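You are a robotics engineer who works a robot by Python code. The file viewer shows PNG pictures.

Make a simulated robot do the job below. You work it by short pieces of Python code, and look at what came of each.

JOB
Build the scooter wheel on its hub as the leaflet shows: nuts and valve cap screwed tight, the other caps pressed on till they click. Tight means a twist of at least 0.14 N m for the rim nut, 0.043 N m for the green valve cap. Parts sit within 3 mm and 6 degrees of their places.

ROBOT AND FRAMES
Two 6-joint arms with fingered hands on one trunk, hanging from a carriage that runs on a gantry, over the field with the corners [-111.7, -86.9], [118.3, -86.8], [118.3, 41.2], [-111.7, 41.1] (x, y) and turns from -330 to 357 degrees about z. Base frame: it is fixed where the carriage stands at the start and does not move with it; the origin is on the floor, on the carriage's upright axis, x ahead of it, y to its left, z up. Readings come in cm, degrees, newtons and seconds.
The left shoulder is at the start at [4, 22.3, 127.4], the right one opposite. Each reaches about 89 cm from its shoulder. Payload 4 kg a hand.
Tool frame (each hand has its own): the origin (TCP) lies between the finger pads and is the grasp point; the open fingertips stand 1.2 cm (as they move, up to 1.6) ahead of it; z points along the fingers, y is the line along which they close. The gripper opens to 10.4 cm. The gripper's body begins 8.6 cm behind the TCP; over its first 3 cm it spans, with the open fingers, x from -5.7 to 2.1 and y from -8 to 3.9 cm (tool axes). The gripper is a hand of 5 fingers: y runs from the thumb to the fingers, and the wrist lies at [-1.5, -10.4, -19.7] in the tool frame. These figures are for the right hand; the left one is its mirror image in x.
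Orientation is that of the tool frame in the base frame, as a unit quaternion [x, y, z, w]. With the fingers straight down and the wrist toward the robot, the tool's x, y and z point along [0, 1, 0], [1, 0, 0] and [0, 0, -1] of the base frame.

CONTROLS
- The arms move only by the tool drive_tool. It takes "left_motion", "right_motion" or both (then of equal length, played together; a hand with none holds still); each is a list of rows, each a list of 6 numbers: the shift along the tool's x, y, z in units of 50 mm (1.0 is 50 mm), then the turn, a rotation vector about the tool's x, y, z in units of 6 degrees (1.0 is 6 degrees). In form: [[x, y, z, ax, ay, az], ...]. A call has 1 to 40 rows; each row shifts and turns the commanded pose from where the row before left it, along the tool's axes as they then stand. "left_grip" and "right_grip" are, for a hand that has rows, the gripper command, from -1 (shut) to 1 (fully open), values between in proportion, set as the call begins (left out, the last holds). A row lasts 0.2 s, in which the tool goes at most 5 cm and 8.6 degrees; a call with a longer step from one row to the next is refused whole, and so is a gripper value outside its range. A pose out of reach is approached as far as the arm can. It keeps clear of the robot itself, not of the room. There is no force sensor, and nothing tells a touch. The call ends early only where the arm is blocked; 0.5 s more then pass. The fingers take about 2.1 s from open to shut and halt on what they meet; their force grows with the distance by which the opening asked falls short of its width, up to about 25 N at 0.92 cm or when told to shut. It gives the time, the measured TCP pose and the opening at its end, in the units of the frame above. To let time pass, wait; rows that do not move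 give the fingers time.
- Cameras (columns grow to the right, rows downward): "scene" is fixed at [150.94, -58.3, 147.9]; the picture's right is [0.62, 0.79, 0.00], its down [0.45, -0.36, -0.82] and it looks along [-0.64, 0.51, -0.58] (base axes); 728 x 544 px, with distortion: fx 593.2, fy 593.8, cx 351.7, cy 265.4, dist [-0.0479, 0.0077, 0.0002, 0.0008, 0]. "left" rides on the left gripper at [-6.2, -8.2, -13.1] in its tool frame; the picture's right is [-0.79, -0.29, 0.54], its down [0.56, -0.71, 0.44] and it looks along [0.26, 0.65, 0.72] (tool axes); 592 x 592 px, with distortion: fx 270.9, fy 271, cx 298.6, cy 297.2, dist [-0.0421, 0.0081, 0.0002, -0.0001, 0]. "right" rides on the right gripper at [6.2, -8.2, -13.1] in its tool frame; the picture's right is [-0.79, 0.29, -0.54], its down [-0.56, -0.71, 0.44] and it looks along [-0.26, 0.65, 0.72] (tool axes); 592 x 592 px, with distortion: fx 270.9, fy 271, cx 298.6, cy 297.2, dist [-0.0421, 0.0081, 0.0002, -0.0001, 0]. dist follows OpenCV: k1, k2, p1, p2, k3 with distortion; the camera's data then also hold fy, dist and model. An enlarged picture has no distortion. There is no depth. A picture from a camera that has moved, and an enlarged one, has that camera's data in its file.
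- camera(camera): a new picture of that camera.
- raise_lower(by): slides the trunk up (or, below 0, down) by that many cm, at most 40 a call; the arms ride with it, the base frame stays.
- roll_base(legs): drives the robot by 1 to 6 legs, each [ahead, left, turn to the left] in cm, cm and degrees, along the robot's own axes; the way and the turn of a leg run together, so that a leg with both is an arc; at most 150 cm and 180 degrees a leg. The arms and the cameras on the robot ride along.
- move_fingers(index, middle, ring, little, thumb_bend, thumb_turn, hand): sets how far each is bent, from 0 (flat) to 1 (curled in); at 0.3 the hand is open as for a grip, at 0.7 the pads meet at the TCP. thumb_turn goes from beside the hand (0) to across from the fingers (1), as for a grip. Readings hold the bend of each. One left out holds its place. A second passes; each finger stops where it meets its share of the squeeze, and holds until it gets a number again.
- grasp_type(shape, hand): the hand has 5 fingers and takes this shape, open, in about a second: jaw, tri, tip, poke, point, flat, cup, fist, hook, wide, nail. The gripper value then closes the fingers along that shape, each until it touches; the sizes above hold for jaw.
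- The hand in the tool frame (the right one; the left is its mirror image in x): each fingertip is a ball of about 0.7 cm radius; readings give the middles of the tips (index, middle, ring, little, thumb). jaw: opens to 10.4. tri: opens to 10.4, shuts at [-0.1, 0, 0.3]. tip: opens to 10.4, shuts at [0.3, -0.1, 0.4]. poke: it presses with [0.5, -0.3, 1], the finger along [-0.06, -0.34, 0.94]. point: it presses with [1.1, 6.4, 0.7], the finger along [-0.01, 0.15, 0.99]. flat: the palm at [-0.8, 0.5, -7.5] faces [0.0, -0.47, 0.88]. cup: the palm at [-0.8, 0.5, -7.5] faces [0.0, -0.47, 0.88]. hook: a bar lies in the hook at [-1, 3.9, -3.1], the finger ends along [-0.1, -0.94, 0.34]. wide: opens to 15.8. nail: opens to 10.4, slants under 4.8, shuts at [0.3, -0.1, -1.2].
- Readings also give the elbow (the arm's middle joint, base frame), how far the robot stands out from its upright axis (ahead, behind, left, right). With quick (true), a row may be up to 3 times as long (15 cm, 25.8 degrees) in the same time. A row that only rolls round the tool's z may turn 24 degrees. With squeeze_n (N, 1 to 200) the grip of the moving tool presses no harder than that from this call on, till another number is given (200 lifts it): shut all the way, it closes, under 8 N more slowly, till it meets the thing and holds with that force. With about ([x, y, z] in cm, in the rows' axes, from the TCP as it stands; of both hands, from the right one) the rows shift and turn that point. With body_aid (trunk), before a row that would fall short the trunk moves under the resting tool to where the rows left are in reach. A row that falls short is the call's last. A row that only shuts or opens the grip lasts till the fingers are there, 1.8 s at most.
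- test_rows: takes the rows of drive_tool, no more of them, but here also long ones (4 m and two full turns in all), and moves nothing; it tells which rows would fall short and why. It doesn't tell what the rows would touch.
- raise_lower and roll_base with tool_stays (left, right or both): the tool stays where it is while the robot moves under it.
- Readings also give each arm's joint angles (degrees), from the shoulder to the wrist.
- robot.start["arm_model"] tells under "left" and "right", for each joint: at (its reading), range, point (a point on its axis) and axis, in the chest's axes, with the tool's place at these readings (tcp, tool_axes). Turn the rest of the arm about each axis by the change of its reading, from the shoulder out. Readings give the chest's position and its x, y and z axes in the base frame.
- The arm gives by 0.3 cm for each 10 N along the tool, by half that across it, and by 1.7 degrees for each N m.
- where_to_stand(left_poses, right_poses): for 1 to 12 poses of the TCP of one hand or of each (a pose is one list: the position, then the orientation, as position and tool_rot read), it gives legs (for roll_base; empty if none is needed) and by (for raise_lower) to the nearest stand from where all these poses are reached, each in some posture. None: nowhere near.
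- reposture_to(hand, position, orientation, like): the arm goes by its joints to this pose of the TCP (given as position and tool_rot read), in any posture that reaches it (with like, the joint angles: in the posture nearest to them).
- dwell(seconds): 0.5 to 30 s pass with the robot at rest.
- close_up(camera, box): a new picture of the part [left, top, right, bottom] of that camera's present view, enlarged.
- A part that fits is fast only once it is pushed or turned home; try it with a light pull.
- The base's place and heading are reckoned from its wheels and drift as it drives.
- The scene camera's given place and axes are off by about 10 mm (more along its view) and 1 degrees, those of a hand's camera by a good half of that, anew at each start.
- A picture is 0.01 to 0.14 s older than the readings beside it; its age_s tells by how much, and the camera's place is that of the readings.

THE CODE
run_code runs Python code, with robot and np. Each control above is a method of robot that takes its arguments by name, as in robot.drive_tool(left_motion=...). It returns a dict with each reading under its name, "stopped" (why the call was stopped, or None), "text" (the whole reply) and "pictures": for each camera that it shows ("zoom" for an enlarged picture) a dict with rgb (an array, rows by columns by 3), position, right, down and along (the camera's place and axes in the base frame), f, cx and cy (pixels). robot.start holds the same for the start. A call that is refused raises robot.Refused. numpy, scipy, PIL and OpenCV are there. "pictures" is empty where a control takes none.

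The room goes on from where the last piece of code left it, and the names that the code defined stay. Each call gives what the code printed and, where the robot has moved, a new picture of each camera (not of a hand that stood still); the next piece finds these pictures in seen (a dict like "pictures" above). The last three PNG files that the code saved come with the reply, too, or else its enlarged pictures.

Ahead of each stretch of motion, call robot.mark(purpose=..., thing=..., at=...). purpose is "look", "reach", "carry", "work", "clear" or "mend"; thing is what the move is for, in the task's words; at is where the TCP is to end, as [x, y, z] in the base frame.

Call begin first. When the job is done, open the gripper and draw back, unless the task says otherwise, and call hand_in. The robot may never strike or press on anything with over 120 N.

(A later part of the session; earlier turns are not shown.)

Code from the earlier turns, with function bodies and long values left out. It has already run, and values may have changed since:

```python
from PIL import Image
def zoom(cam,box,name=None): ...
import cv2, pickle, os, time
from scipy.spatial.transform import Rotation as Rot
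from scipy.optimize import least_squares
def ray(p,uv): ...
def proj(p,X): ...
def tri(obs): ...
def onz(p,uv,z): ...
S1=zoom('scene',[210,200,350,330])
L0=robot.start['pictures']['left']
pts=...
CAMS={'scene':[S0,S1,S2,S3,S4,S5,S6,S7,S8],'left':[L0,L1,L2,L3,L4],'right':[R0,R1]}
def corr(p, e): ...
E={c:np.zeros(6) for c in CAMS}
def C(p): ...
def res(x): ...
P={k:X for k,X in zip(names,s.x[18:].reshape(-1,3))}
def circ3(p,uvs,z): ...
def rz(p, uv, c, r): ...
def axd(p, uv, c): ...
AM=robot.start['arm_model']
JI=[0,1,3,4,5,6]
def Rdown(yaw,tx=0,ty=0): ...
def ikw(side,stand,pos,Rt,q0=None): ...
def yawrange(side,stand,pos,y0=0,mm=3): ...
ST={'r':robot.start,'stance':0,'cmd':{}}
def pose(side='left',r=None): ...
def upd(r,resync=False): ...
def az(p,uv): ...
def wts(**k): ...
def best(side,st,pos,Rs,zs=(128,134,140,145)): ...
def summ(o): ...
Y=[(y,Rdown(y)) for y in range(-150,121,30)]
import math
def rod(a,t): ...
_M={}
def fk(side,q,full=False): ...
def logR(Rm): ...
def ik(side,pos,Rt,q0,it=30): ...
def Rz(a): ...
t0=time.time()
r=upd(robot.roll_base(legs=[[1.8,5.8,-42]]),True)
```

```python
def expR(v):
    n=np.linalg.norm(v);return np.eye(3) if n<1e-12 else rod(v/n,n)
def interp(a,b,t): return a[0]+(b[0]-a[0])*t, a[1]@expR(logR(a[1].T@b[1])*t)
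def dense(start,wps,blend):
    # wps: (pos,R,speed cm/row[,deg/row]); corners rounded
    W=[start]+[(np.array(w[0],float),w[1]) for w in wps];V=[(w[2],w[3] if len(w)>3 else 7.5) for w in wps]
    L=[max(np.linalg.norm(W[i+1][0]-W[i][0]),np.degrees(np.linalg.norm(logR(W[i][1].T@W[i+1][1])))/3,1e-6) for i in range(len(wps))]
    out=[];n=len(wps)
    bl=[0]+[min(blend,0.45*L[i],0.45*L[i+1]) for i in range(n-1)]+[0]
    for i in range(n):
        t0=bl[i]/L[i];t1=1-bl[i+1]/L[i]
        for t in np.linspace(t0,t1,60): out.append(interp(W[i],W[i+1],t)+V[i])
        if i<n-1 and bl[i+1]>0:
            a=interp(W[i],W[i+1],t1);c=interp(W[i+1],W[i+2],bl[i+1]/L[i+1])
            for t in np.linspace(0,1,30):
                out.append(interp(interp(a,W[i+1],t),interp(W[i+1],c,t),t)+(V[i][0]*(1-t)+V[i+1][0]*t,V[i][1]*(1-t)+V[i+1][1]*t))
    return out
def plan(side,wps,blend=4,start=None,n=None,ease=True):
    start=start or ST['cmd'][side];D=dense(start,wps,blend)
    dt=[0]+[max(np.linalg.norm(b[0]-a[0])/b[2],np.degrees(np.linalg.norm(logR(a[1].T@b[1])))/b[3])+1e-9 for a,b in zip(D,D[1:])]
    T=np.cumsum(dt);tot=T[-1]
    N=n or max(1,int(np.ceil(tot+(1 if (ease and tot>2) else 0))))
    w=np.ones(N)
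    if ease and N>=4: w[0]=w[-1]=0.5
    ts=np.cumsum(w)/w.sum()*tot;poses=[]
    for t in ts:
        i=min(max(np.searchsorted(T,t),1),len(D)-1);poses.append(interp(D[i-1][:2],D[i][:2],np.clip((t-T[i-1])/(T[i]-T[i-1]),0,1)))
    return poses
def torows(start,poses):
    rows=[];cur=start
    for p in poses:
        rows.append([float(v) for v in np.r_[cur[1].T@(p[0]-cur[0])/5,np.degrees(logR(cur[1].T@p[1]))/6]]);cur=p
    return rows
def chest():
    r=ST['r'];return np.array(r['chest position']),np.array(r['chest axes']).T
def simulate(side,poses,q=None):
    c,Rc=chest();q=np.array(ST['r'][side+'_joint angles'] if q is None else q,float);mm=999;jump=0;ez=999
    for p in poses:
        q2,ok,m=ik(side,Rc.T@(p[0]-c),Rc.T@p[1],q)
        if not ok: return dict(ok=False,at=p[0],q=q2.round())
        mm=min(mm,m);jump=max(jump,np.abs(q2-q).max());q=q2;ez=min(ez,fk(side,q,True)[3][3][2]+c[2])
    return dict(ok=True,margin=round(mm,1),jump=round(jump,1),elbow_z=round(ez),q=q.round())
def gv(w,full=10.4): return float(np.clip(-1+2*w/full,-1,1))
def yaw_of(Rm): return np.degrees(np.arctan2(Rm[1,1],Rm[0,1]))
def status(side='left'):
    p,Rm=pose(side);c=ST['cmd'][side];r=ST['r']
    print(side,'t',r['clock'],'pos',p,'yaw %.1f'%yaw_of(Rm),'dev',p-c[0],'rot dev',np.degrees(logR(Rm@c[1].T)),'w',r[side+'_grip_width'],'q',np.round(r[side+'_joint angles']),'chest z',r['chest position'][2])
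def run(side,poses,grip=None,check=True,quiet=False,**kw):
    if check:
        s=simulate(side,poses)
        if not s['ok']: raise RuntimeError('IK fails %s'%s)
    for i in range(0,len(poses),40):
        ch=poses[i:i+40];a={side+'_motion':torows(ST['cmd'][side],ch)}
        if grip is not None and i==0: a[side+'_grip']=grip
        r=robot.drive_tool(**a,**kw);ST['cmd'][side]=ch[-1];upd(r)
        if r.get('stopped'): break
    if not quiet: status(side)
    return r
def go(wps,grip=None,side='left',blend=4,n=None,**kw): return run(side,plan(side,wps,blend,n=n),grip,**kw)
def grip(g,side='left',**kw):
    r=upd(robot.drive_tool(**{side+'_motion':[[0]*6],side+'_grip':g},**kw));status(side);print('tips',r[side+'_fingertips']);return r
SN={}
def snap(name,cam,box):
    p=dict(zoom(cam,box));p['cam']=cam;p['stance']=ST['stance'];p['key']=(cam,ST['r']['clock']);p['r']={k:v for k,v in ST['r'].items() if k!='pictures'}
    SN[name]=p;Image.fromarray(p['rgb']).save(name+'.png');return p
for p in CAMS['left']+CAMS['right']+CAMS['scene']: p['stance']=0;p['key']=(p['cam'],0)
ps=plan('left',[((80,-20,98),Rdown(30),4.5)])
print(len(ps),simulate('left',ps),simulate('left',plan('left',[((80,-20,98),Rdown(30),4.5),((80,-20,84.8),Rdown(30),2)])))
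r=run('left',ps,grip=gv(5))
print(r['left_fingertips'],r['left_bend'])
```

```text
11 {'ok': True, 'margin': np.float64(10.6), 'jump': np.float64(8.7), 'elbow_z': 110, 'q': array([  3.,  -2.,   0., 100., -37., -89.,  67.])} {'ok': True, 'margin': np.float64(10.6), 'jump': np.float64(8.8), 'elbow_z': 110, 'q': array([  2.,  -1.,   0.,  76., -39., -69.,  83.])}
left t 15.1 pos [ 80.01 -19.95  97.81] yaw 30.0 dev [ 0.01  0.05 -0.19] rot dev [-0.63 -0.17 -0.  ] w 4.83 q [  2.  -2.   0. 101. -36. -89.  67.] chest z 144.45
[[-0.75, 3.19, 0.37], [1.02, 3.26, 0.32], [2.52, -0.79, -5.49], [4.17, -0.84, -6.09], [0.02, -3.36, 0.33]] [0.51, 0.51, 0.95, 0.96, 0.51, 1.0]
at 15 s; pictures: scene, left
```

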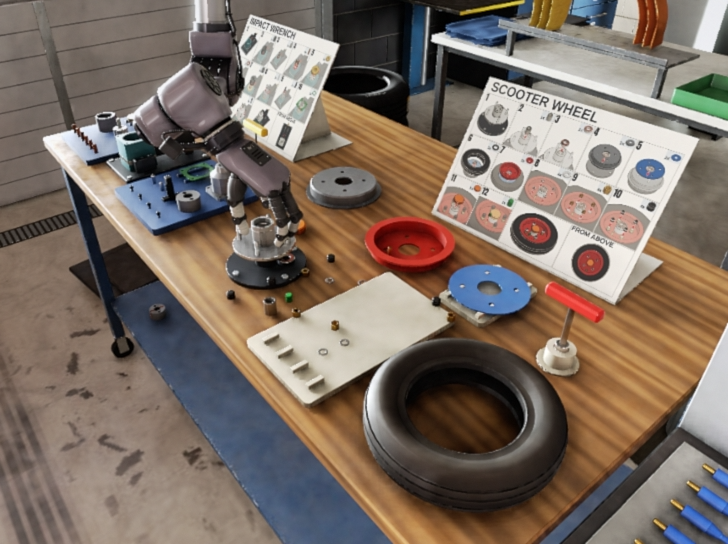

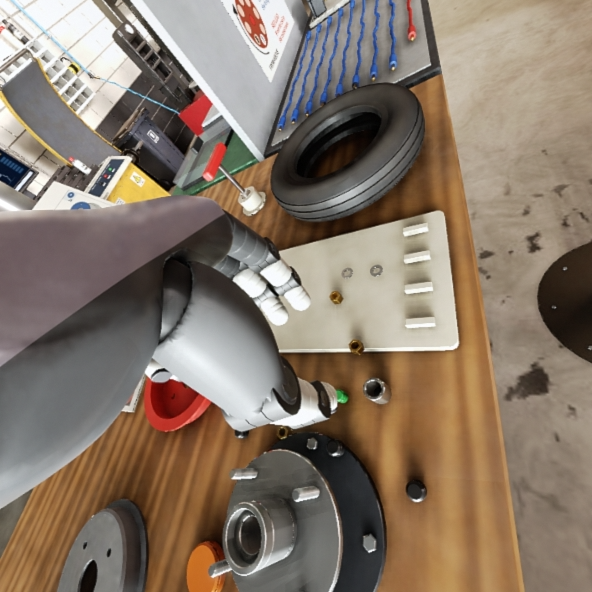

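```python
snap('A1','left',[290,240,460,410]);snap('A2','left',[215,400,435,592]);snap('A3','scene',[195,130,335,260])
```

```text
at 15 s; pictures: A1.png, A2.png, A3.png
```

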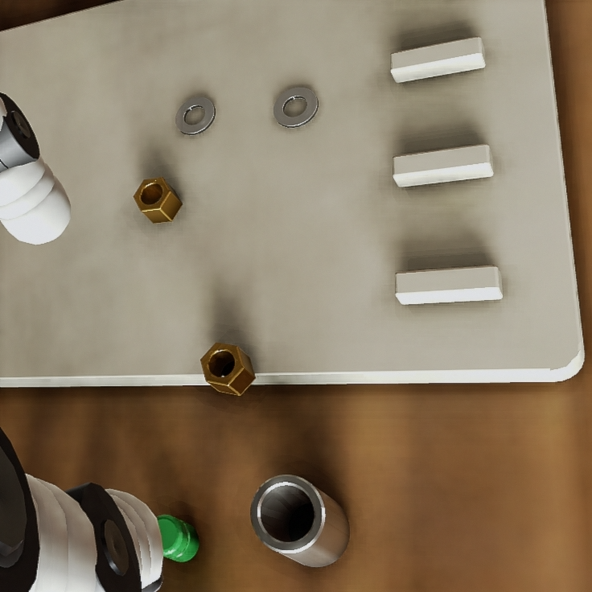

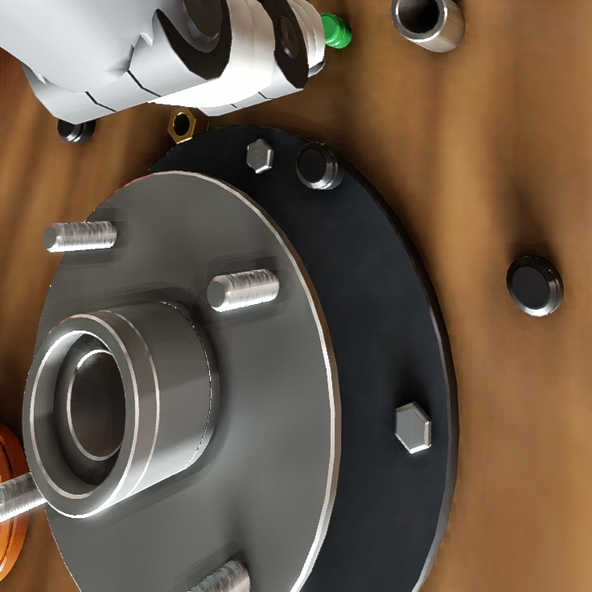

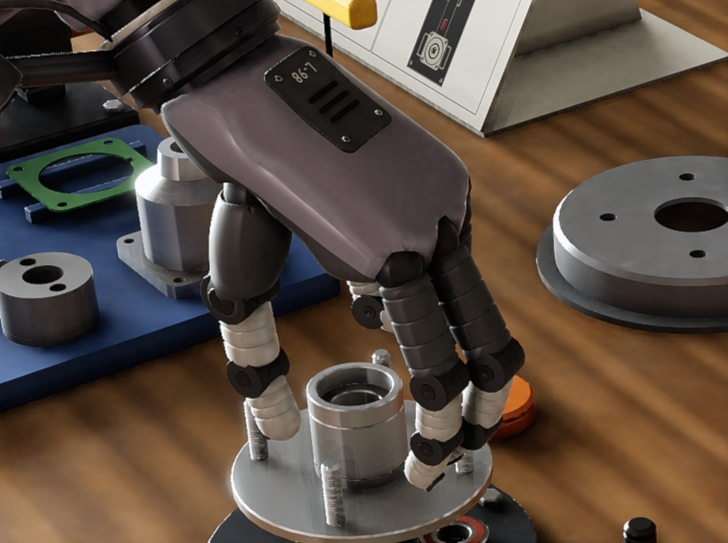

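```python
def add(name,**o):
    for k,uv in o.items(): pts.setdefault(k,[]).append((SN[name],uv))
add('A1',wash3=(195.5,115),wash4=(296,106),nut3=(151,193),nut2=(222,362),spacer_top=(287,512))
add('A2',stud_c=(50,238),stud_d=(216,293),cap1_top=(531,288),bolt2=(411,428),nut1=(181,125),bolt3=(256,157),cap3=(312,166),boss=(77,412))
pts['bolt3'].append((S1,(384,318)));pts['cap3'].append((S1,(329,327)))
STAND={0:np.array([0.,0,0]),1:np.array([20.4,-22.8,0]),2:np.array([24,-18.,0])}
DR={0:np.zeros(3),2:np.zeros(3)};PN={}
TIPOBS=[]
LEVEL=[['stud_a','stud_b','stud_c','stud_d'],['g1','g2','g3','g4'],['b1','b2','b3','b4'],['wash1','wash2'],['wash3','wash4'],['cap1_top','cap2_top'],['nut2','nut3','nut4'],['r1','r2','r4'],['bolt1','bolt2','bolt3'],['cap3','cap4']]
def camfull(p,E,DR,PN):
    Rm=p.get('_R')
    if Rm is None:
        U,_,Vt=np.linalg.svd(np.stack([p['right'],p['down'],p['along']],1));Rm=p['_R']=U@Vt
    e=E[p['cam']];pos=p['position']+Rm@e[:3];Rm=Rm@expR(np.radians(e[3:]))
    if p['cam']!='scene':
        n=PN.get(p['key'])
        if n is not None: pos=pos+n[:3];Rm=expR(np.radians(n[3:]))@Rm
        d=DR.get(p['stance'])
        if d is not None:
            Rd=Rz(d[2]);s0=STAND[p['stance']];pos=Rd@(pos-s0)+s0+[d[0],d[1],0];Rm=Rd@Rm
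    q={k:p[k] for k in ('f','cx','cy','fy','dist') if k in p};q['position']=pos;q['right'],q['down'],q['along']=Rm.T
    return q
def C(p): return camfull(p,E,DR,PN)
def bundle(verbose=True):
    names=[k for k in pts if len(pts[k])>1];X0=np.array([P[k] if k in P else tri([(C(p),uv) for p,uv in pts[k]])[0] for k in names])
    pics={id(p):p for k in names for p,uv in pts[k]};pics.update({id(o[0]):o[0] for o in TIPOBS})
    keys=sorted({p['key'] for p in pics.values() if p['cam']!='scene'});sts=sorted({p['stance'] for p in pics.values() if p['cam']!='scene'}-{2})
    byp={i:[(j,uv) for j,k in enumerate(names) for p,uv in pts[k] if id(p)==i] for i in pics}
    byp={i:(np.array([a for a,b in v],int),np.array([b for a,b in v],float)) for i,v in byp.items() if v}
    cams=['scene','left','right'];n1=18+3*len(sts);n2=n1+6*len(keys)
    def un(x): return {c:x[6*i:6*i+6] for i,c in enumerate(cams)},{s:x[18+3*i:21+3*i] for i,s in enumerate(sts)},{k:x[n1+6*i:n1+6*i+6] for i,k in enumerate(keys)},x[n2:].reshape(-1,3)
    def res(x):
        e,d,n,X=un(x);r=[]
        for i,(j,uv) in byp.items(): r.append(((proj(camfull(pics[i],e,d,n),X[j])-uv)/1.2).ravel())
        for p,side,Xt,uv,sg in TIPOBS:
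            tp,tR=pose(side,p['r']);r.append((proj(camfull(p,e,d,{}),tp+tR@Xt)[0]-uv)/sg)
        r+=[e['scene']/np.array([.8,.8,1.5,.7,.7,.7]),e['left']/.35,e['right']/.35]+[v/np.array([.6,.6,.6]) for v in d.values()]+[v/np.array([.04]*3+[.08]*3) for v in n.values()]
        Dd=dict(zip(names,X))
        for grp in LEVEL:
            z=np.array([Dd[g][2] for g in grp if g in Dd]);r.append((z-z.mean())/0.02)
        return np.concatenate(r)
    x0=np.r_[np.concatenate([E[c] for c in cams]),np.concatenate([DR.get(s,np.zeros(3)) for s in sts]),np.concatenate([PN.get(k,np.zeros(6)) for k in keys]),X0.ravel()]
    s=least_squares(res,x0,loss='soft_l1',f_scale=1.5,max_nfev=30)
    e,d,n,X=un(s.x);E.update(e);DR.update(d);PN.update(n);P.update(zip(names,X))
    print('E',e,'DR',d,'cost',round(s.cost,1));print('PN',n)
    for k in names:
        rr=[np.linalg.norm(proj(C(p),P[k])[0]-uv) for p,uv in pts[k]]
        if verbose or max(rr)>2.5: print(k,P[k],np.round(rr,1))
t0=time.time();bundle();print(time.time()-t0)
def show(name,X,out=None,rad=None,lines=None):
    p=SN[name] if isinstance(name,str) else name;im=p['rgb'].copy();c=C(p)
    for i,x in enumerate(X):
        uv=proj(c,x)[0];cv2.drawMarker(im,tuple(int(round(v)) for v in uv),(255,0,255),cv2.MARKER_CROSS,9,1)
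        if rad: cv2.circle(im,tuple(int(round(v)) for v in uv),int(round(rad*c['f']/((x-c['position'])@c['along']))),(0,255,255),1,cv2.LINE_AA)
    for l in lines or []:
        cv2.polylines(im,[np.round(proj(c,l)*16).astype(np.int32)],False,(0,255,0),1,cv2.LINE_AA,4)
    Image.fromarray(im).save((out or name)+'.png')
def tipsw(side='left',r=None):
    r=r or ST['r'];p,Rm=pose(side,r);return [p+Rm@np.array(t) for t in r[side+'_fingertips']]
show('A3',tipsw(),rad=0.7);show('A1',tipsw(),rad=0.7)
```

```text
E {'scene': array([-0.26,  0.34,  2.64,  0.16,  0.07,  0.02]), 'left': array([-0.25,  0.09,  0.21, -0.16,  0.08, -0.63]), 'right': array([ 0.34,  0.1 , -0.07, -0.17, -0.06,  0.33])} DR {0: array([ 0.26, -0.15,  0.01])} cost 18.9
PN {('left', 0): array([ 0.  ,  0.  , -0.  , -0.  , -0.01,  0.02]), ('left', 15.1): array([-0.  ,  0.  ,  0.  , -0.02,  0.  ,  0.  ]), ('right', 0): array([-0.  , -0.  ,  0.  ,  0.01,  0.  , -0.01])}
stud_a [ 64.86 -16.73  90.99] [0.5 0.3]
stud_b [ 64.84 -10.3   90.99] [0.4 0.4]
stud_c [ 71.35 -10.33  90.99] [0.8 0.1 0.6 0.3]
stud_d [ 71.38 -16.78  90.97] [2.8 1.2 0.1]
boss [ 68.09 -13.55  92.04] [1.5 0.8 1.6]
spacer_top [ 80.16 -20.12  85.01] [1.2 0.3 1.  0.7]
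green_top [ 79.42 -15.96  83.8 ] [0.4 0.8 0.3]
cap1_top [ 72.46 -23.43  83.7 ] [0.2 0.9 0.2]
cap2_top [74.18 -3.1  83.7 ] [0.9 0.6 0.3]
wash1 [79.16 -7.   82.62] [0.5 0.3 0.9]
wash2 [83.33 -2.82 82.63] [1.1 0.7 1. ]
wash3 [ 94.67 -15.68  83.59] [0.5 0.3 0.5 0.1]
wash4 [ 94.29 -19.54  83.59] [0.5 0.2 0.3 0.2]
nut1 [75.05 -9.51 83.62] [1.  0.5 0.6]
nut2 [ 84.59 -17.8   84.62] [0.3 0.3 1.  0.6]
nut3 [ 90.95 -14.7   84.63] [0.5 0.9 1.1 0.2]
nut4 [101.03   1.21  84.62] [0.4 0.5]
cap4 [96.57  2.3  84.64] [0.4 0.4]
valve [81.37  5.29 85.86] [0.3 0.3]
bluec [100.01  11.77  84.51] [0.5 0.8]
redc [80.74 10.88 82.78] [0.3 0.3]
g1 [49.61 18.49 85.09] [0.4 0.2]
g2 [55.95 19.72 85.09] [0.4 0.2]
g3 [57.17 13.4  85.09] [0.2 0.1]
g4 [50.83 12.15 85.09] [0.3 0.2]
r1 [77.13 13.75 82.81] [0.1 0.1]
r2 [83.54 14.51 82.81] [0.1 0.1]
r4 [77.88  7.33 82.81] [0.1 0.1]
b1 [96.7  15.05 84.48] [0.2 0.4]
b2 [103.2   15.08  84.48] [0.3 0.3]
b3 [103.23   8.57  84.49] [0.3 0.8]
b4 [96.68  8.6  84.49] [0.3 0.4]
bolt1 [68.08 -7.11 83.82] [0.4 0.2]
bolt2 [ 68.13 -19.92  83.82] [0.3 1.4 0.7]
bolt3 [ 74.44 -13.51  83.81] [1.4 1.6]
cap3 [ 74.56 -16.3   84.63] [0.6 0.9]
1.9539611339569092
at 15 s; pictures: A3.png, A1.png
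```

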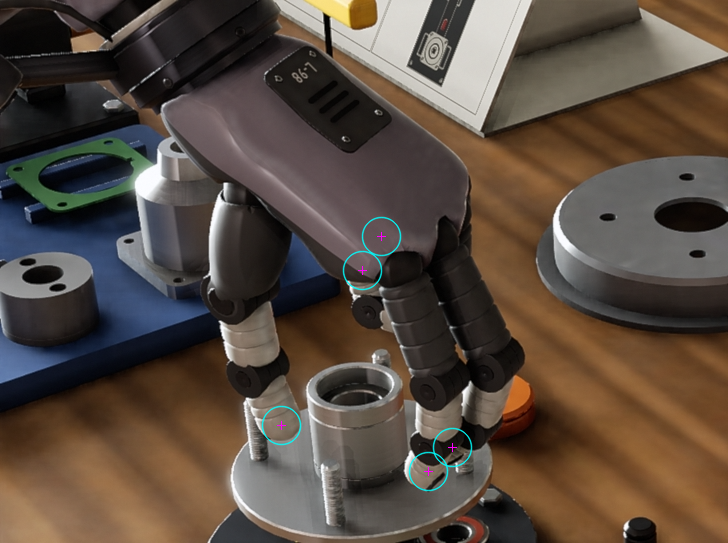

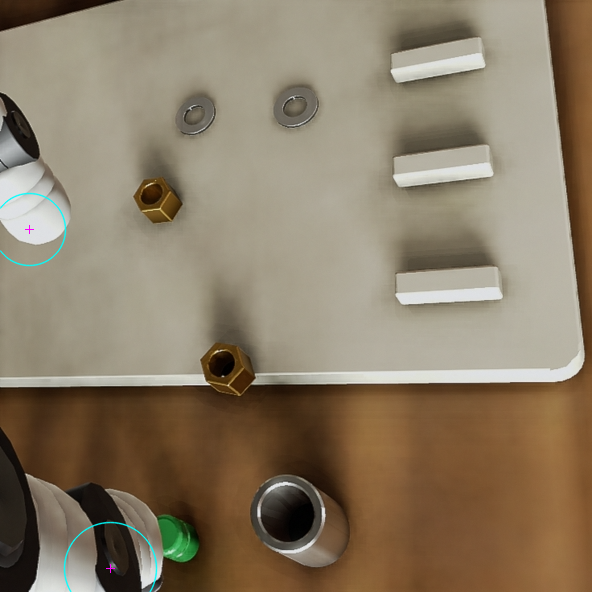

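```python
snap('A4','left',[240,250,340,350]);snap('A5','left',[270,350,370,450]);snap('A6','scene',[222,185,322,260])
for n in ('A4','A5','A6'): show(n,[tipsw()[i] for i in (0,1,4)],rad=0.7)
for n in ('A4','A5','A6'): print(proj(C(SN[n]),np.array([tipsw()[i] for i in (0,1,4)])))
```

```text
[[346.98 332.2 ]
 [222.93 408.3 ]
 [486.16 918.02]]
[[ 169.48 -254.23]
 [  47.85 -179.61]
 [ 305.95  320.2 ]]
[[422.21 418.52]
 [463.54 376.14]
 [167.72 337.53]]
at 15 s; pictures: A4.png, A5.png, A6.png
```

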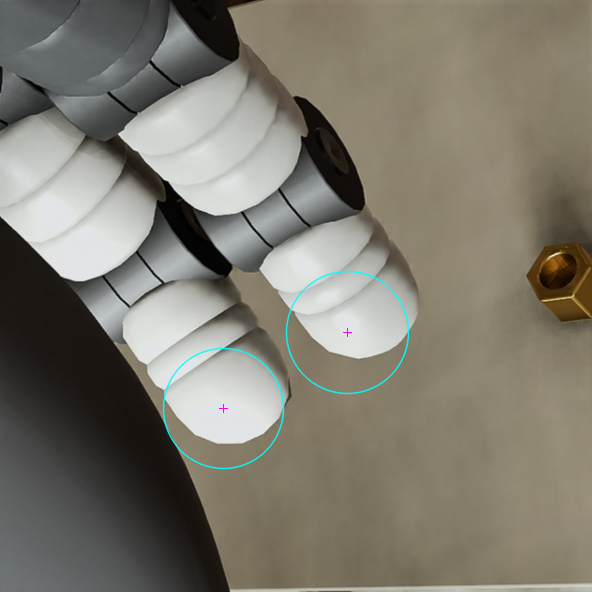

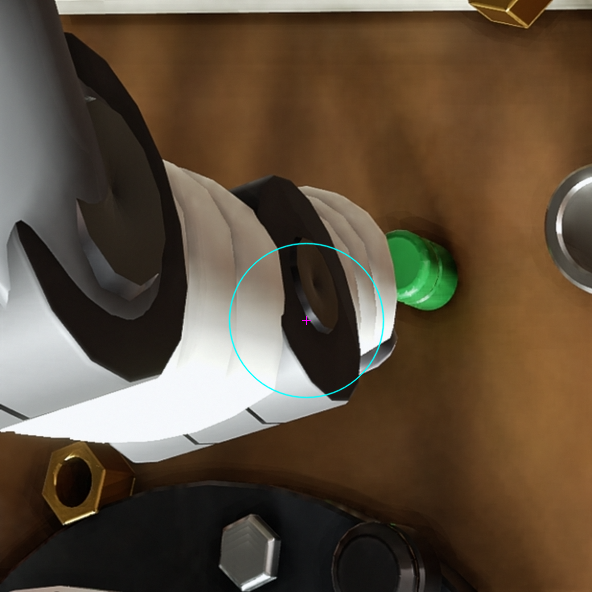

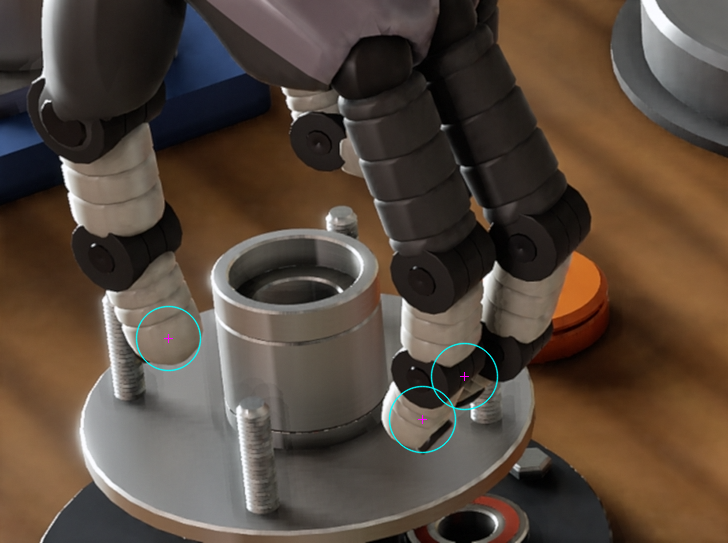

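```python
def addtip(name,i,uv,sg,side='left'):
    p=SN[name];TIPOBS.append((p,side,np.array(p['r'][side+'_fingertips'][i]),np.array(uv,float),sg))
addtip('A4',0,(358,297),12);addtip('A4',1,(229,383),12);addtip('A5',4,(315,268),20);addtip('A6',4,(163,331),4);addtip('A6',0,(415,416),4)
bundle(False)
for p,side,Xt,uv,sg in TIPOBS:
    tp,tR=pose(side,p['r']);print(proj(C(p),tp+tR@Xt)[0]-uv)
for k in ('boss','spacer_top','wash1','wash3','stud_a','stud_c','bolt1'): print(k,P[k])
```

```text
E {'scene': array([-0.02,  0.42,  2.61,  0.16,  0.01, -0.02]), 'left': array([-0.33,  0.45,  0.36, -0.17,  0.06, -0.69]), 'right': array([ 0.19,  0.22, -0.12, -0.15, -0.08,  0.28])} DR {0: array([-0.05, -0.05,  0.02])} cost 20.7
PN {('left', 0): array([ 0.  ,  0.  , -0.  , -0.  , -0.01,  0.02]), ('left', 15.1): array([ 0.  ,  0.  , -0.  , -0.02,  0.  , -0.  ]), ('right', 0): array([-0.  , -0.  ,  0.  ,  0.01,  0.01, -0.01])}
stud_d [ 71.09 -16.52  90.62] [2.8 1.1 0.1]
[-3.33  3.84]
[ 0.3  -4.78]
[ 1.4  19.26]
[-0.6   2.38]
[ 1.35 -1.6 ]
boss [ 67.78 -13.28  91.69]
spacer_top [ 79.93 -19.87  84.63]
wash1 [78.9  -6.68 82.23]
wash3 [ 94.52 -15.4   83.2 ]
stud_a [ 64.54 -16.48  90.64]
stud_c [ 71.05 -10.04  90.64]
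bolt1 [67.76 -6.81 83.42]
at 15 s; pictures: none, as the robot has not moved
```

```python
Rg=Rdown(30)
tgt=P['spacer_top']+[0,0,-0.08]-Rg@np.array([0.15,0.1,0])
robot.mark(purpose='reach',thing='spacer sleeve',at=tgt.tolist())
r=go([(tgt+[0,0,4],Rg,2.5),(tgt,Rg,1.2)],grip=gv(3.7),blend=1)
print(r['left_fingertips'])
snap('B1','left',[240,280,380,420]);snap('B2','scene',[225,245,335,330])
for n in ('B1','B2'): show(n,[tipsw()[i] for i in (0,1,4)]+[P['spacer_top']],rad=0.7)
```

```text
left t 17.3 pos [ 79.99 -20.13  84.46] yaw 29.8 dev [ 0.07 -0.08 -0.09] rot dev [-0.36  0.07 -0.16] w 3.74 q [  2.  -1.   0.  76. -39. -69.  83.] chest z 144.45
[[-0.75, 2.56, 0.32], [1.05, 2.6, 0.44], [2.56, -0.77, -5.53], [4.22, -0.88, -6.24], [-0.04, -2.63, 0.23]]
at 17 s; pictures: scene, left, B1.png, B2.png
```

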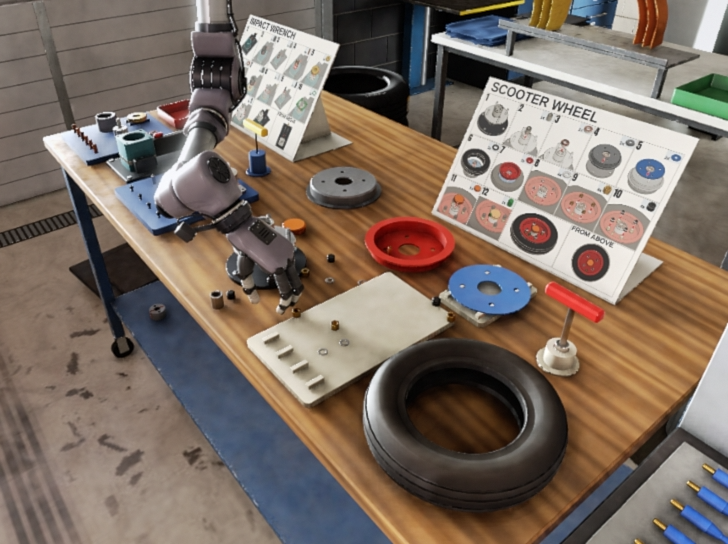

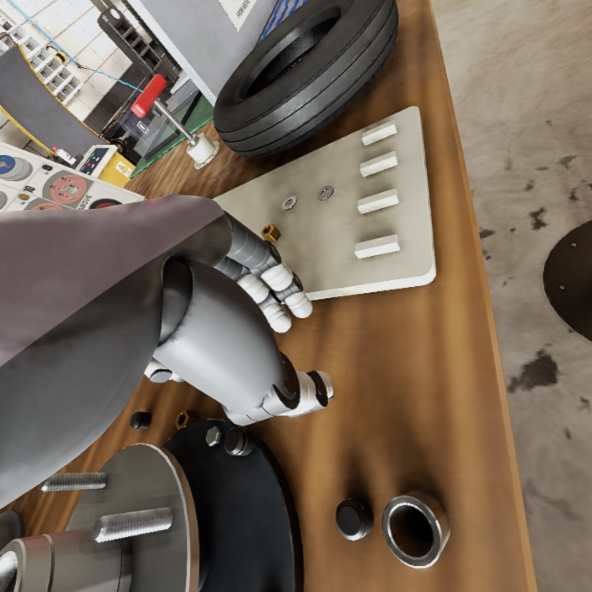

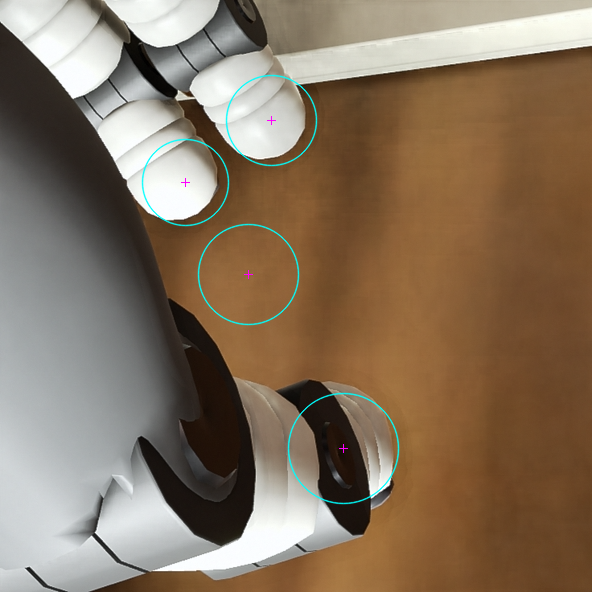

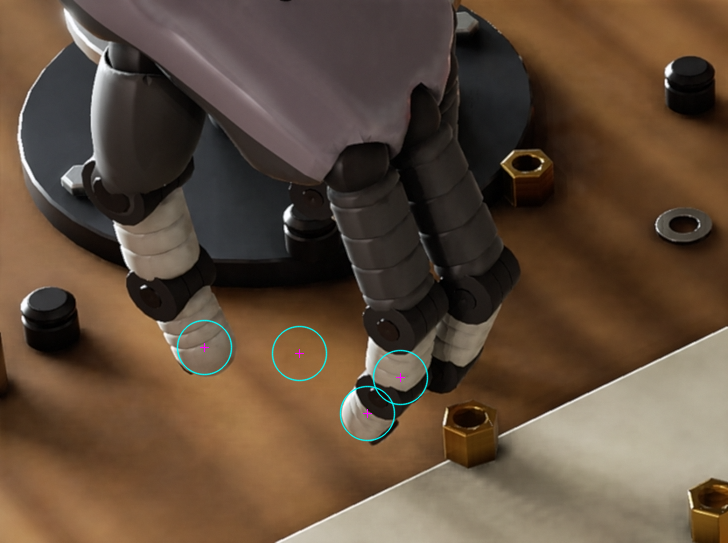

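```python
snap('B3','left',[310,450,470,592]);snap('B4','scene',[175,255,275,330]);snap('B5','left',[0,380,270,592])
```

```text
at 17 s; pictures: B3.png, B4.png, B5.png
```

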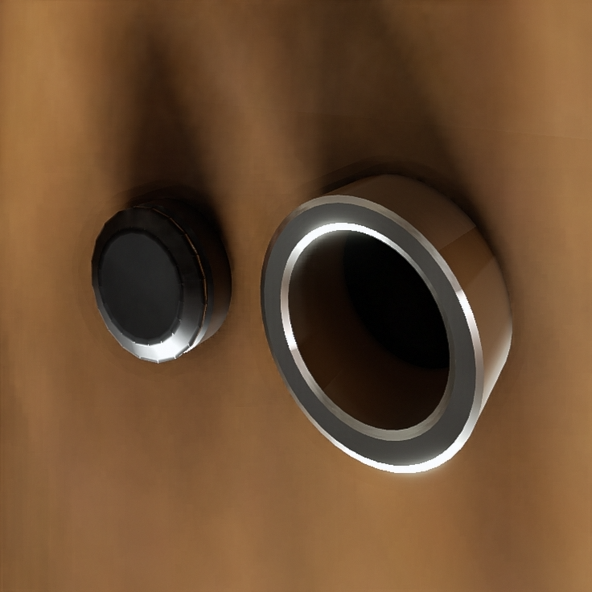

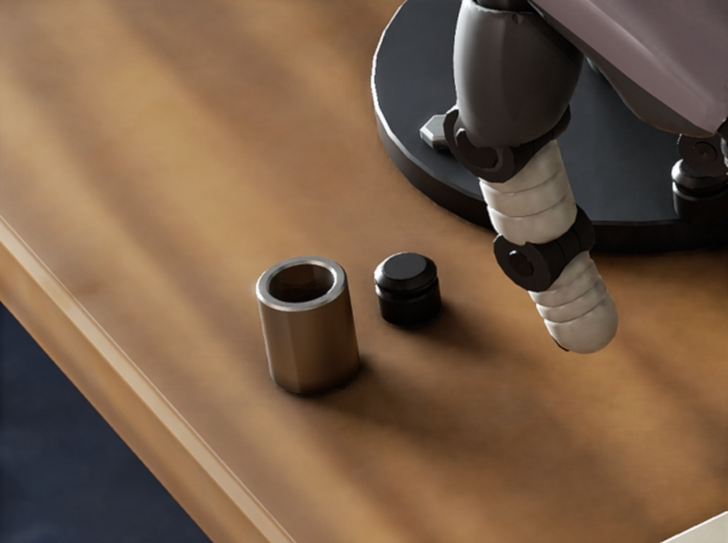

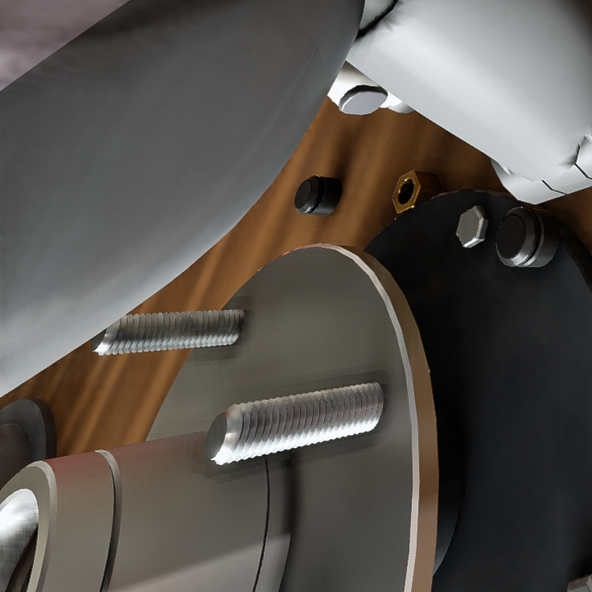

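```python
add('B3',cap1_top=(140,284),spacer2=(367,329));add('B4',cap1_top=(406,266),spacer2=(302,281))
add('B5',stud_d=(216,440),cap3=(511,237),bolt3=(468,227),nut1=(406,190),cap2_top=(303,195))
addtip('B1',0,(260,114),10);addtip('B1',1,(172,176),10);addtip('B2',4,(203,346),4);addtip('B2',0,(366,413),4)
bundle(False)
for p,side,Xt,uv,sg in TIPOBS:
    tp,tR=pose(side,p['r']);print(proj(C(p),tp+tR@Xt)[0]-uv)
for k in ('boss','spacer_top','spacer2','cap1_top','wash1','wash3','stud_a','stud_b','stud_c','stud_d','bolt1'): print(k,P[k])
```

```text
E {'scene': array([-0.13,  0.39,  3.04,  0.14,  0.03, -0.04]), 'left': array([-0.3 ,  0.48,  0.52, -0.19,  0.12, -0.68]), 'right': array([ 0.03,  0.14,  0.05, -0.16, -0.13,  0.31])} DR {0: array([ 0.03, -0.22,  0.04])} cost 28.9
PN {('left', 0): array([ 0.  ,  0.  ,  0.01, -0.  , -0.04,  0.02]), ('left', 15.1): array([-0.02,  0.01,  0.02,  0.02, -0.01,  0.03]), ('left', 17.3): array([ 0.03, -0.  , -0.02, -0.05,  0.02, -0.03]), ('right', 0): array([-0.  , -0.  , -0.  ,  0.01,  0.01, -0.01])}
stud_d [ 71.08 -16.54  90.61] [3.5 0.4 2.8 1.6]
[-4.94 -0.13]
[-2.23 -8.06]
[ 0.91 20.08]
[-1.2   0.71]
[ 2.01 -2.79]
[5.45 5.13]
[6.49 5.25]
[0.52 1.96]
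[1.17 1.14]
boss [ 67.84 -13.31  91.67]
spacer_top [ 79.92 -19.86  84.65]
spacer2 [ 72.85 -26.07  84.65]
cap1_top [ 72.25 -23.17  83.35]
wash1 [78.9  -6.73 82.25]
wash3 [ 94.44 -15.41  83.22]
stud_a [ 64.61 -16.5   90.63]
stud_b [ 64.58 -10.06  90.62]
stud_c [ 71.1  -10.08  90.63]
stud_d [ 71.08 -16.54  90.61]
bolt1 [67.81 -6.86 83.44]
at 17 s; pictures: none, as the robot has not moved
```

```python
Rg=Rdown(22)
tgt=P['spacer2']+[0,0,-0.05]-Rg@np.array([0.15,0.1,0])
robot.mark(purpose='mend',thing='spacer sleeve, which moved from its first place',at=tgt.tolist())
c=ST['cmd']['left']
wps=[(c[0]+[0,0,4],c[1],2),(tgt+[0,0,4],Rg,2.5),(tgt,Rg,1.2)]
print(simulate('left',plan('left',wps,1.5)))
r=go(wps,blend=1.5)
snap('C1','left',[240,280,380,420]);snap('C2','scene',[170,245,280,330])
for n in ('C1','C2'): show(n,[tipsw()[i] for i in (0,1,4)]+[P['spacer2']],rad=0.7)
```

```text
{'ok': True, 'margin': np.float64(8.9), 'jump': np.float64(4.0), 'elbow_z': 110, 'q': array([ -2., -13.,   0.,  78., -51., -65.,  79.])}
left t 19.0 pos [ 74.56 -24.96  88.33] yaw 23.7 dev [1.75 1.28 3.73] rot dev [-0.13 -0.19  1.67] w 3.74 q [ -2. -12.   0.  86. -47. -71.  74.] chest z 144.45
at 19 s; pictures: scene, left, C1.png, C2.png
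```

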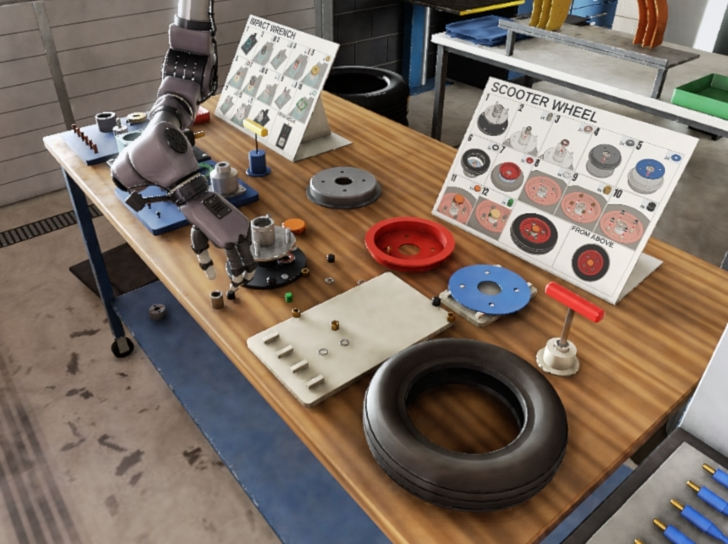

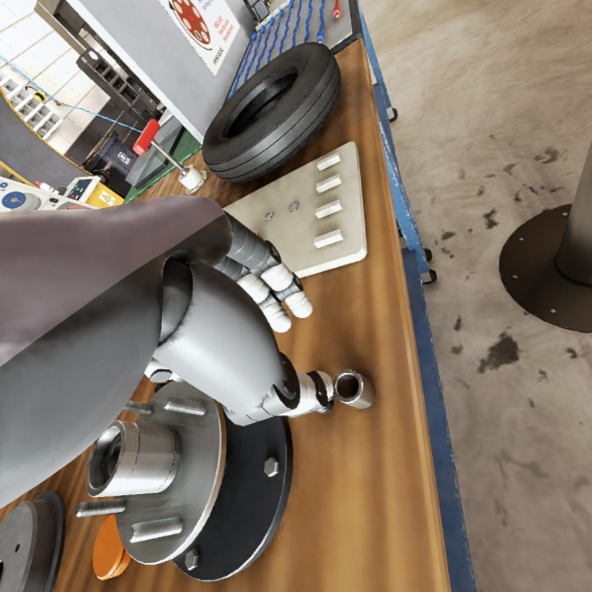

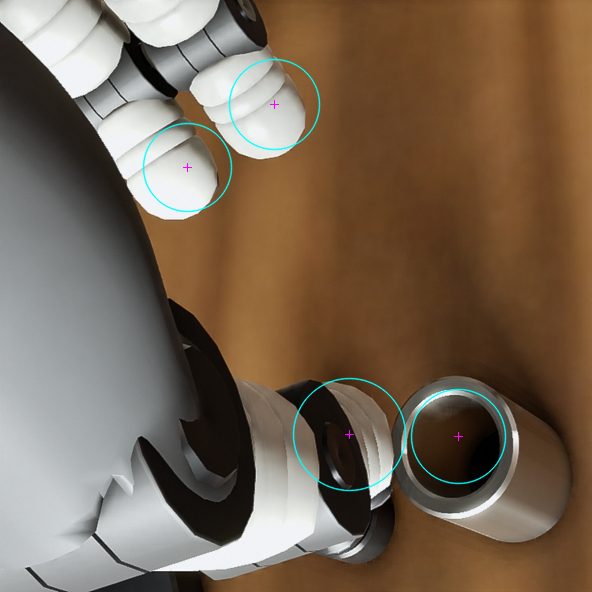

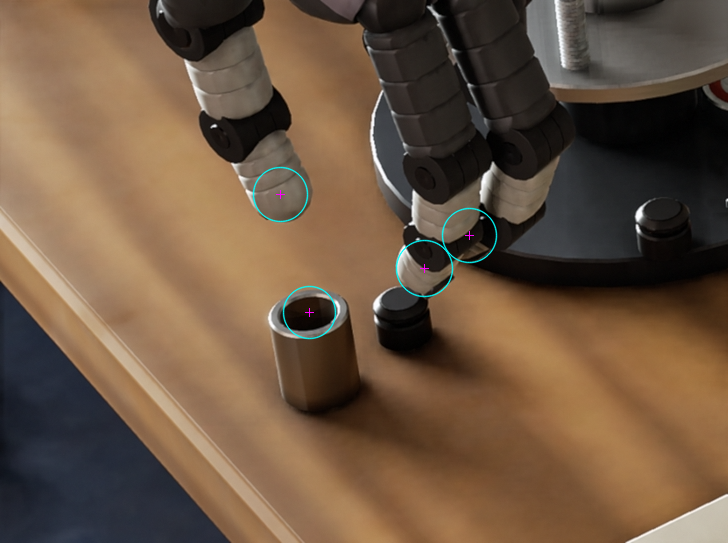

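```python
print(r['text']);print([k for k in r.keys()])
ST['cmd']['left']=pose('left')
def test(wps,side='left',blend=2):
    ps=plan(side,wps,blend);rr=robot.test_rows(**{side+'_motion':torows(ST['cmd'][side],ps)[:40]});return rr['text']
for y in (22,0,-20,-45):
    Rg=Rdown(y);tg=P['spacer2']+[0,0,-0.05]-Rg@np.array([0.15,0.1,0]);wps=[(tg+[0,0,3.6],Rg,2.5),(tg,Rg,1.2)]
    print(y,simulate('left',plan('left',wps)),test(wps))
```

```text
clock: 19.0
left_position: [74.56, -24.96, 88.33]
left_tool_rot: [0.547, 0.837, 0.0, 0.002]
left_grip_width: 3.74
left_shape: tri
left_bend: [0.56, 0.56, 0.95, 0.96, 0.56, 1.0]
left_fingertips: [[-0.75, 2.56, 0.32], [1.05, 2.6, 0.44], [2.56, -0.77, -5.53], [4.22, -0.88, -6.24], [-0.04, -2.63, 0.23]]
left_joint angles: [-2.1, -11.5, 0.0, 86.1, -47.1, -70.7, 74.0]
left_elbow: [38.6, -10.3, 110.74]
left hand out of reach, approached as far as the arm can: row 6 (row 6: the arm would meet the robot's body; short by 1.2 cm and 1.0 degrees)
right_position: [39.43, -70.07, 135.93]
right_tool_rot: [0.912, 0.411, 0.0, 0.001]
right_grip_width: 10.36
right_shape: jaw
right_bend: [0.3, 0.3, 0.3, 0.3, 0.3, 0.98]
right_fingertips: [[1.08, 5.79, 0.23], [-1.07, 5.9, 0.41], [-3.08, 5.89, 0.01], [-5.42, 5.52, -1.75], [0.0, -5.88, 0.2]]
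right_joint angles: [-6.9, 144.8, 0.0, 139.3, 71.1, -26.0, 84.9]
right_elbow: [3.89, -56.61, 171.91]
left joints allow a turn about the tool's z of: [190.0, 0.0]
trunk travel left (down, up): [-61.7, 18.3]
robot x, y, heading: [24.15, -18.29, -41.2]
stands out: [53.6, 9.4, 34.7, 49.8]
chest position: [24.01, -18.06, 144.45]
chest axes: [[0.75, -0.6614, 0.0], [0.6614, 0.75, 0.0002], [-0.0001, -0.0001, 1.0]]
['stopped', 'text', 'clock', 'left_position', 'left_tool_rot', 'left_grip_width', 'left_shape', 'left_bend', 'left_fingertips', 'left_joint angles', 'left_elbow', 'left hand out of reach, approached as far as the arm can', 'right_position', 'right_tool_rot', 'right_grip_width', 'right_shape', 'right_bend', 'right_fingertips', 'right_joint angles', 'right_elbow', "left joints allow a turn about the tool's z of", 'trunk travel left (down, up)', 'robot x, y, heading', 'stands out', 'chest position', 'chest axes', 'pictures']
22 {'ok': True, 'margin': np.float64(8.9), 'jump': np.float64(2.3), 'elbow_z': 111, 'q': array([ -2., -13.,   0.,  78., -51., -65.,  79.])} left hand would fall short: row 1, 2 (row 1: the arm would meet the robot's body; short by 1.1 cm and 1.0 degrees; another posture of the arm reaches the last pose; with body_aid the robot looks for a place from which the rows are in reach)
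left fingertips at the last pose, as now bent (base frame): [[75.5, -26.0, 84.5], [74.8, -24.3, 84.4], [71.1, -24.1, 90.3], [70.3, -22.7, 91.0], [70.3, -27.2, 84.5]]
0 {'ok': True, 'margin': np.float64(10.9), 'jump': np.float64(7.2), 'elbow_z': 111, 'q': array([ -7., -11.,   0.,  85., -41., -53.,  55.])} left hand would fall short: row 2, 3, 4 (row 2: the arm would meet the robot's body; short by 0.7 cm and 7.0 degrees; another posture of the arm reaches the last pose; with body_aid the robot looks for a place from which the rows are in reach)
left fingertips at the last pose, as now bent (base frame): [[75.3, -27.0, 84.5], [75.3, -25.2, 84.4], [72.0, -23.6, 90.3], [71.7, -22.0, 91.0], [70.1, -26.2, 84.5]]
-20 {'ok': True, 'margin': np.float64(11.4), 'jump': np.float64(8.3), 'elbow_z': 110, 'q': array([-10.,  -7.,   0.,  91., -24., -47.,  29.])} every row is in reach
left fingertips at the last pose, as now bent (base frame): [[74.8, -27.8, 84.5], [75.4, -26.1, 84.4], [72.9, -23.5, 90.3], [73.2, -21.9, 91.0], [70.2, -25.3, 84.5]]
-45 {'ok': True, 'margin': np.float64(11.5), 'jump': np.float64(8.9), 'elbow_z': 110, 'q': array([-10.,  -0.,   0.,  96.,   3., -49.,  -5.])} every row is in reach
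left fingertips at the last pose, as now bent (base frame): [[73.9, -28.5, 84.5], [75.1, -27.2, 84.4], [74.0, -23.7, 90.3], [74.9, -22.4, 91.0], [70.8, -24.2, 84.5]]
at 19 s; pictures: scene
```

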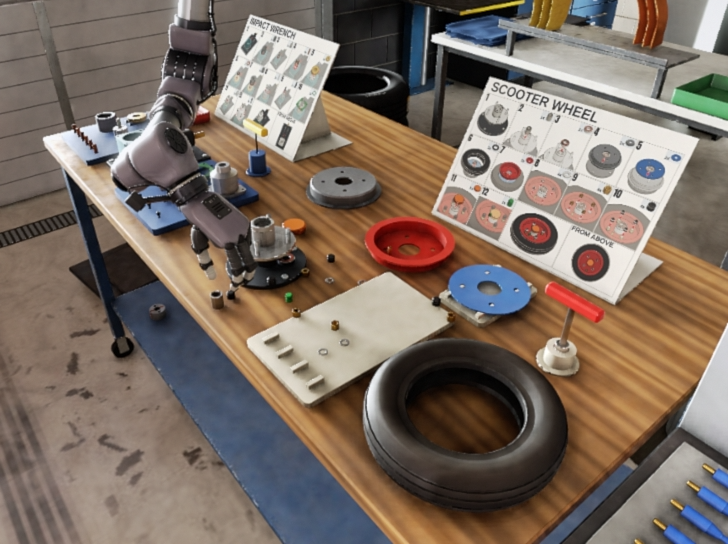

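```python
def short(r): return [ (k,v) for k,v in r.items() if 'out of reach' in k]
def run(side,poses,grip=None,check=True,quiet=False,**kw):
    if check:
        s=simulate(side,poses)
        if not s['ok']: raise RuntimeError('IK fails %s'%s)
        t=robot.test_rows(**{side+'_motion':torows(ST['cmd'][side],poses[:40])})['text']
        if 'every row is in reach' not in t: raise RuntimeError(t)
    for i in range(0,len(poses),40):
        ch=poses[i:i+40];a={side+'_motion':torows(ST['cmd'][side],ch)}
        if grip is not None and i==0: a[side+'_grip']=grip
        r=robot.drive_tool(**a,**kw);ST['cmd'][side]=ch[-1];upd(r)
        if short(r): print('SHORT',short(r));ST['cmd'][side]=pose(side);break
        if r.get('stopped'): break
    if not quiet: status(side)
    return r
Rg=Rdown(-20);tgt=P['spacer2']+[0,0,-0.05]-Rg@np.array([0.15,0.1,0])
r=go([(tgt+[0,0,3.2],Rg,2.5),(tgt,Rg,1.2)],blend=1)
snap('C1','left',[240,280,380,420]);snap('C2','scene',[170,245,280,330])
for n in ('C1','C2'): show(n,[tipsw()[i] for i in (0,1,4)]+[P['spacer2']],rad=0.7)
```

```text
left t 21.3 pos [ 72.54 -26.23  84.85] yaw -20.1 dev [-0.16 -0.06  0.25] rot dev [-0.08  0.51 -0.11] w 3.74 q [-10.  -7.   0.  91. -24. -48.  28.] chest z 144.45
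at 21 s; pictures: scene, left, C1.png, C2.png
```

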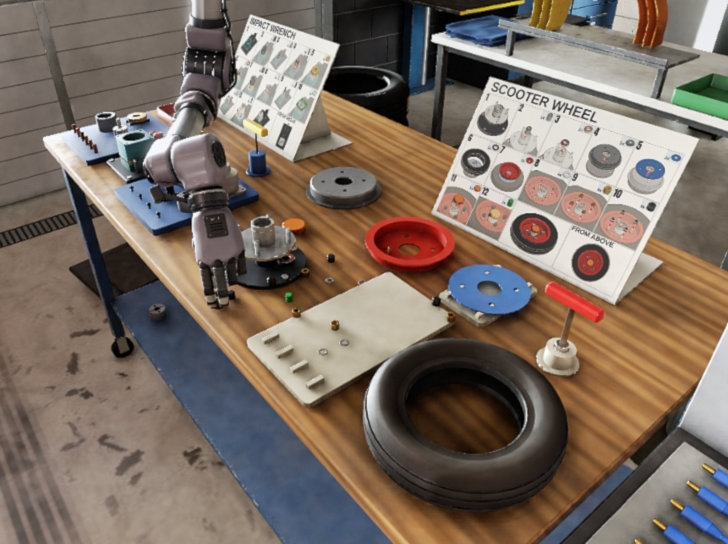

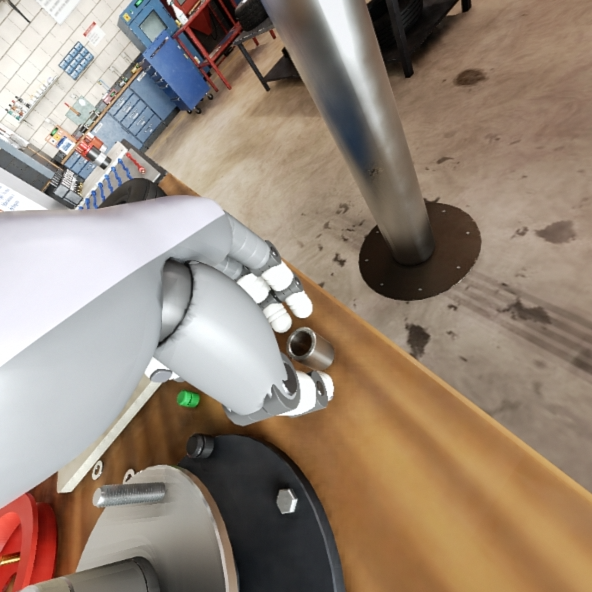

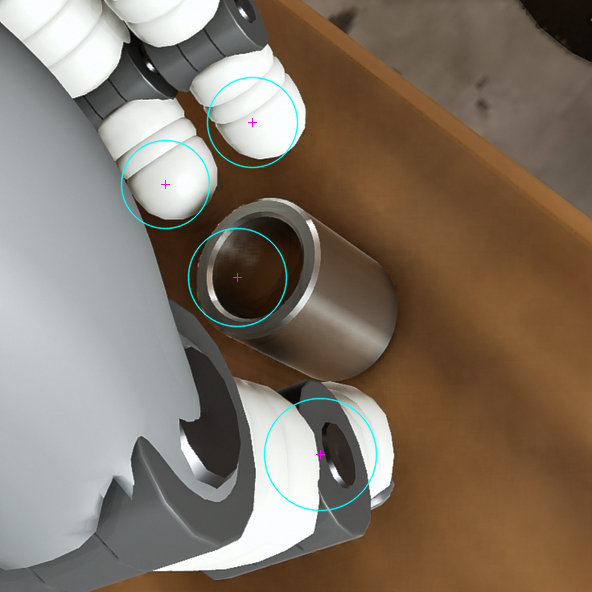

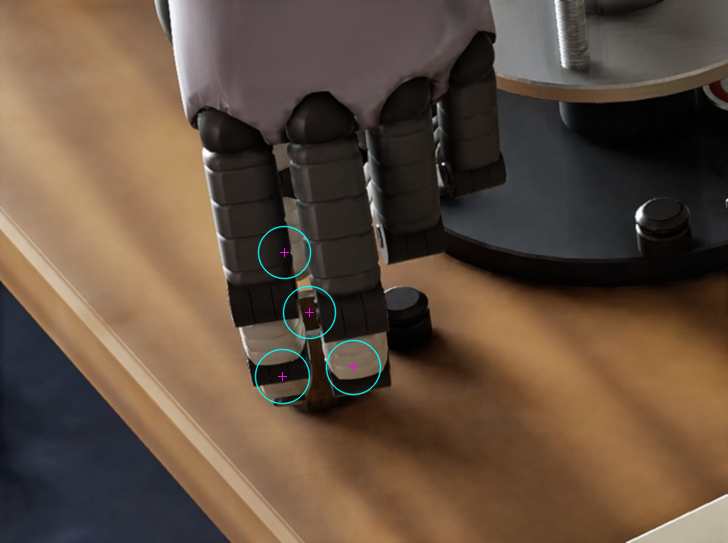

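```python
rc=robot.camera(camera='left');print(rc['text'][:300],rc.keys())
def camR(p):
    U,_,Vt=np.linalg.svd(np.stack([p['right'],p['down'],p['along']],1));return U@Vt
for nm,p,rr in [('start',L0,robot.start),('A1',SN['A1'],SN['A1']['r']),('B1',SN['B1'],SN['B1']['r']),('C1',SN['C1'],SN['C1']['r']),('drive',r['pictures'].get('left'),r),('cam',rc['pictures']['left'],r),('seen',seen['left'],r)]:
    if p is None: continue
    tp,tR=pose('left',rr);print(nm,np.round(tR.T@(p['position']-tp),3),np.round(np.degrees(logR(tR.T@camR(p))),2),p['position'],p.get('age_s'))
```

```text
taken dict_keys(['stopped', 'text', 'taken', 'pictures'])
start [ -6.03  -8.25 -13.19] [ -34.9   -47.36 -140.8 ] [ 50.95  16.11 119.03] 0.032
A1 [ -6.1   -8.24 -13.08] [ -35.17  -47.2  -140.64] [ 75.88 -29.21 110.98] 0.019
B1 [ -6.04  -8.21 -13.19] [ -35.13  -47.43 -140.68] [ 75.89 -29.37  97.71] 0.03
C1 [ -6.25  -8.26 -13.03] [ -35.16  -47.61 -140.6 ] [ 62.75 -29.24  97.97] 0.019
cam [ -6.25  -8.26 -13.03] [ -35.16  -47.61 -140.6 ] [ 62.75 -29.24  97.97] 0.019
seen [ -6.25  -8.26 -13.03] [ -35.16  -47.61 -140.6 ] [ 62.75 -29.24  97.97] 0.019
at 21 s; pictures: none, as the robot has not moved
```

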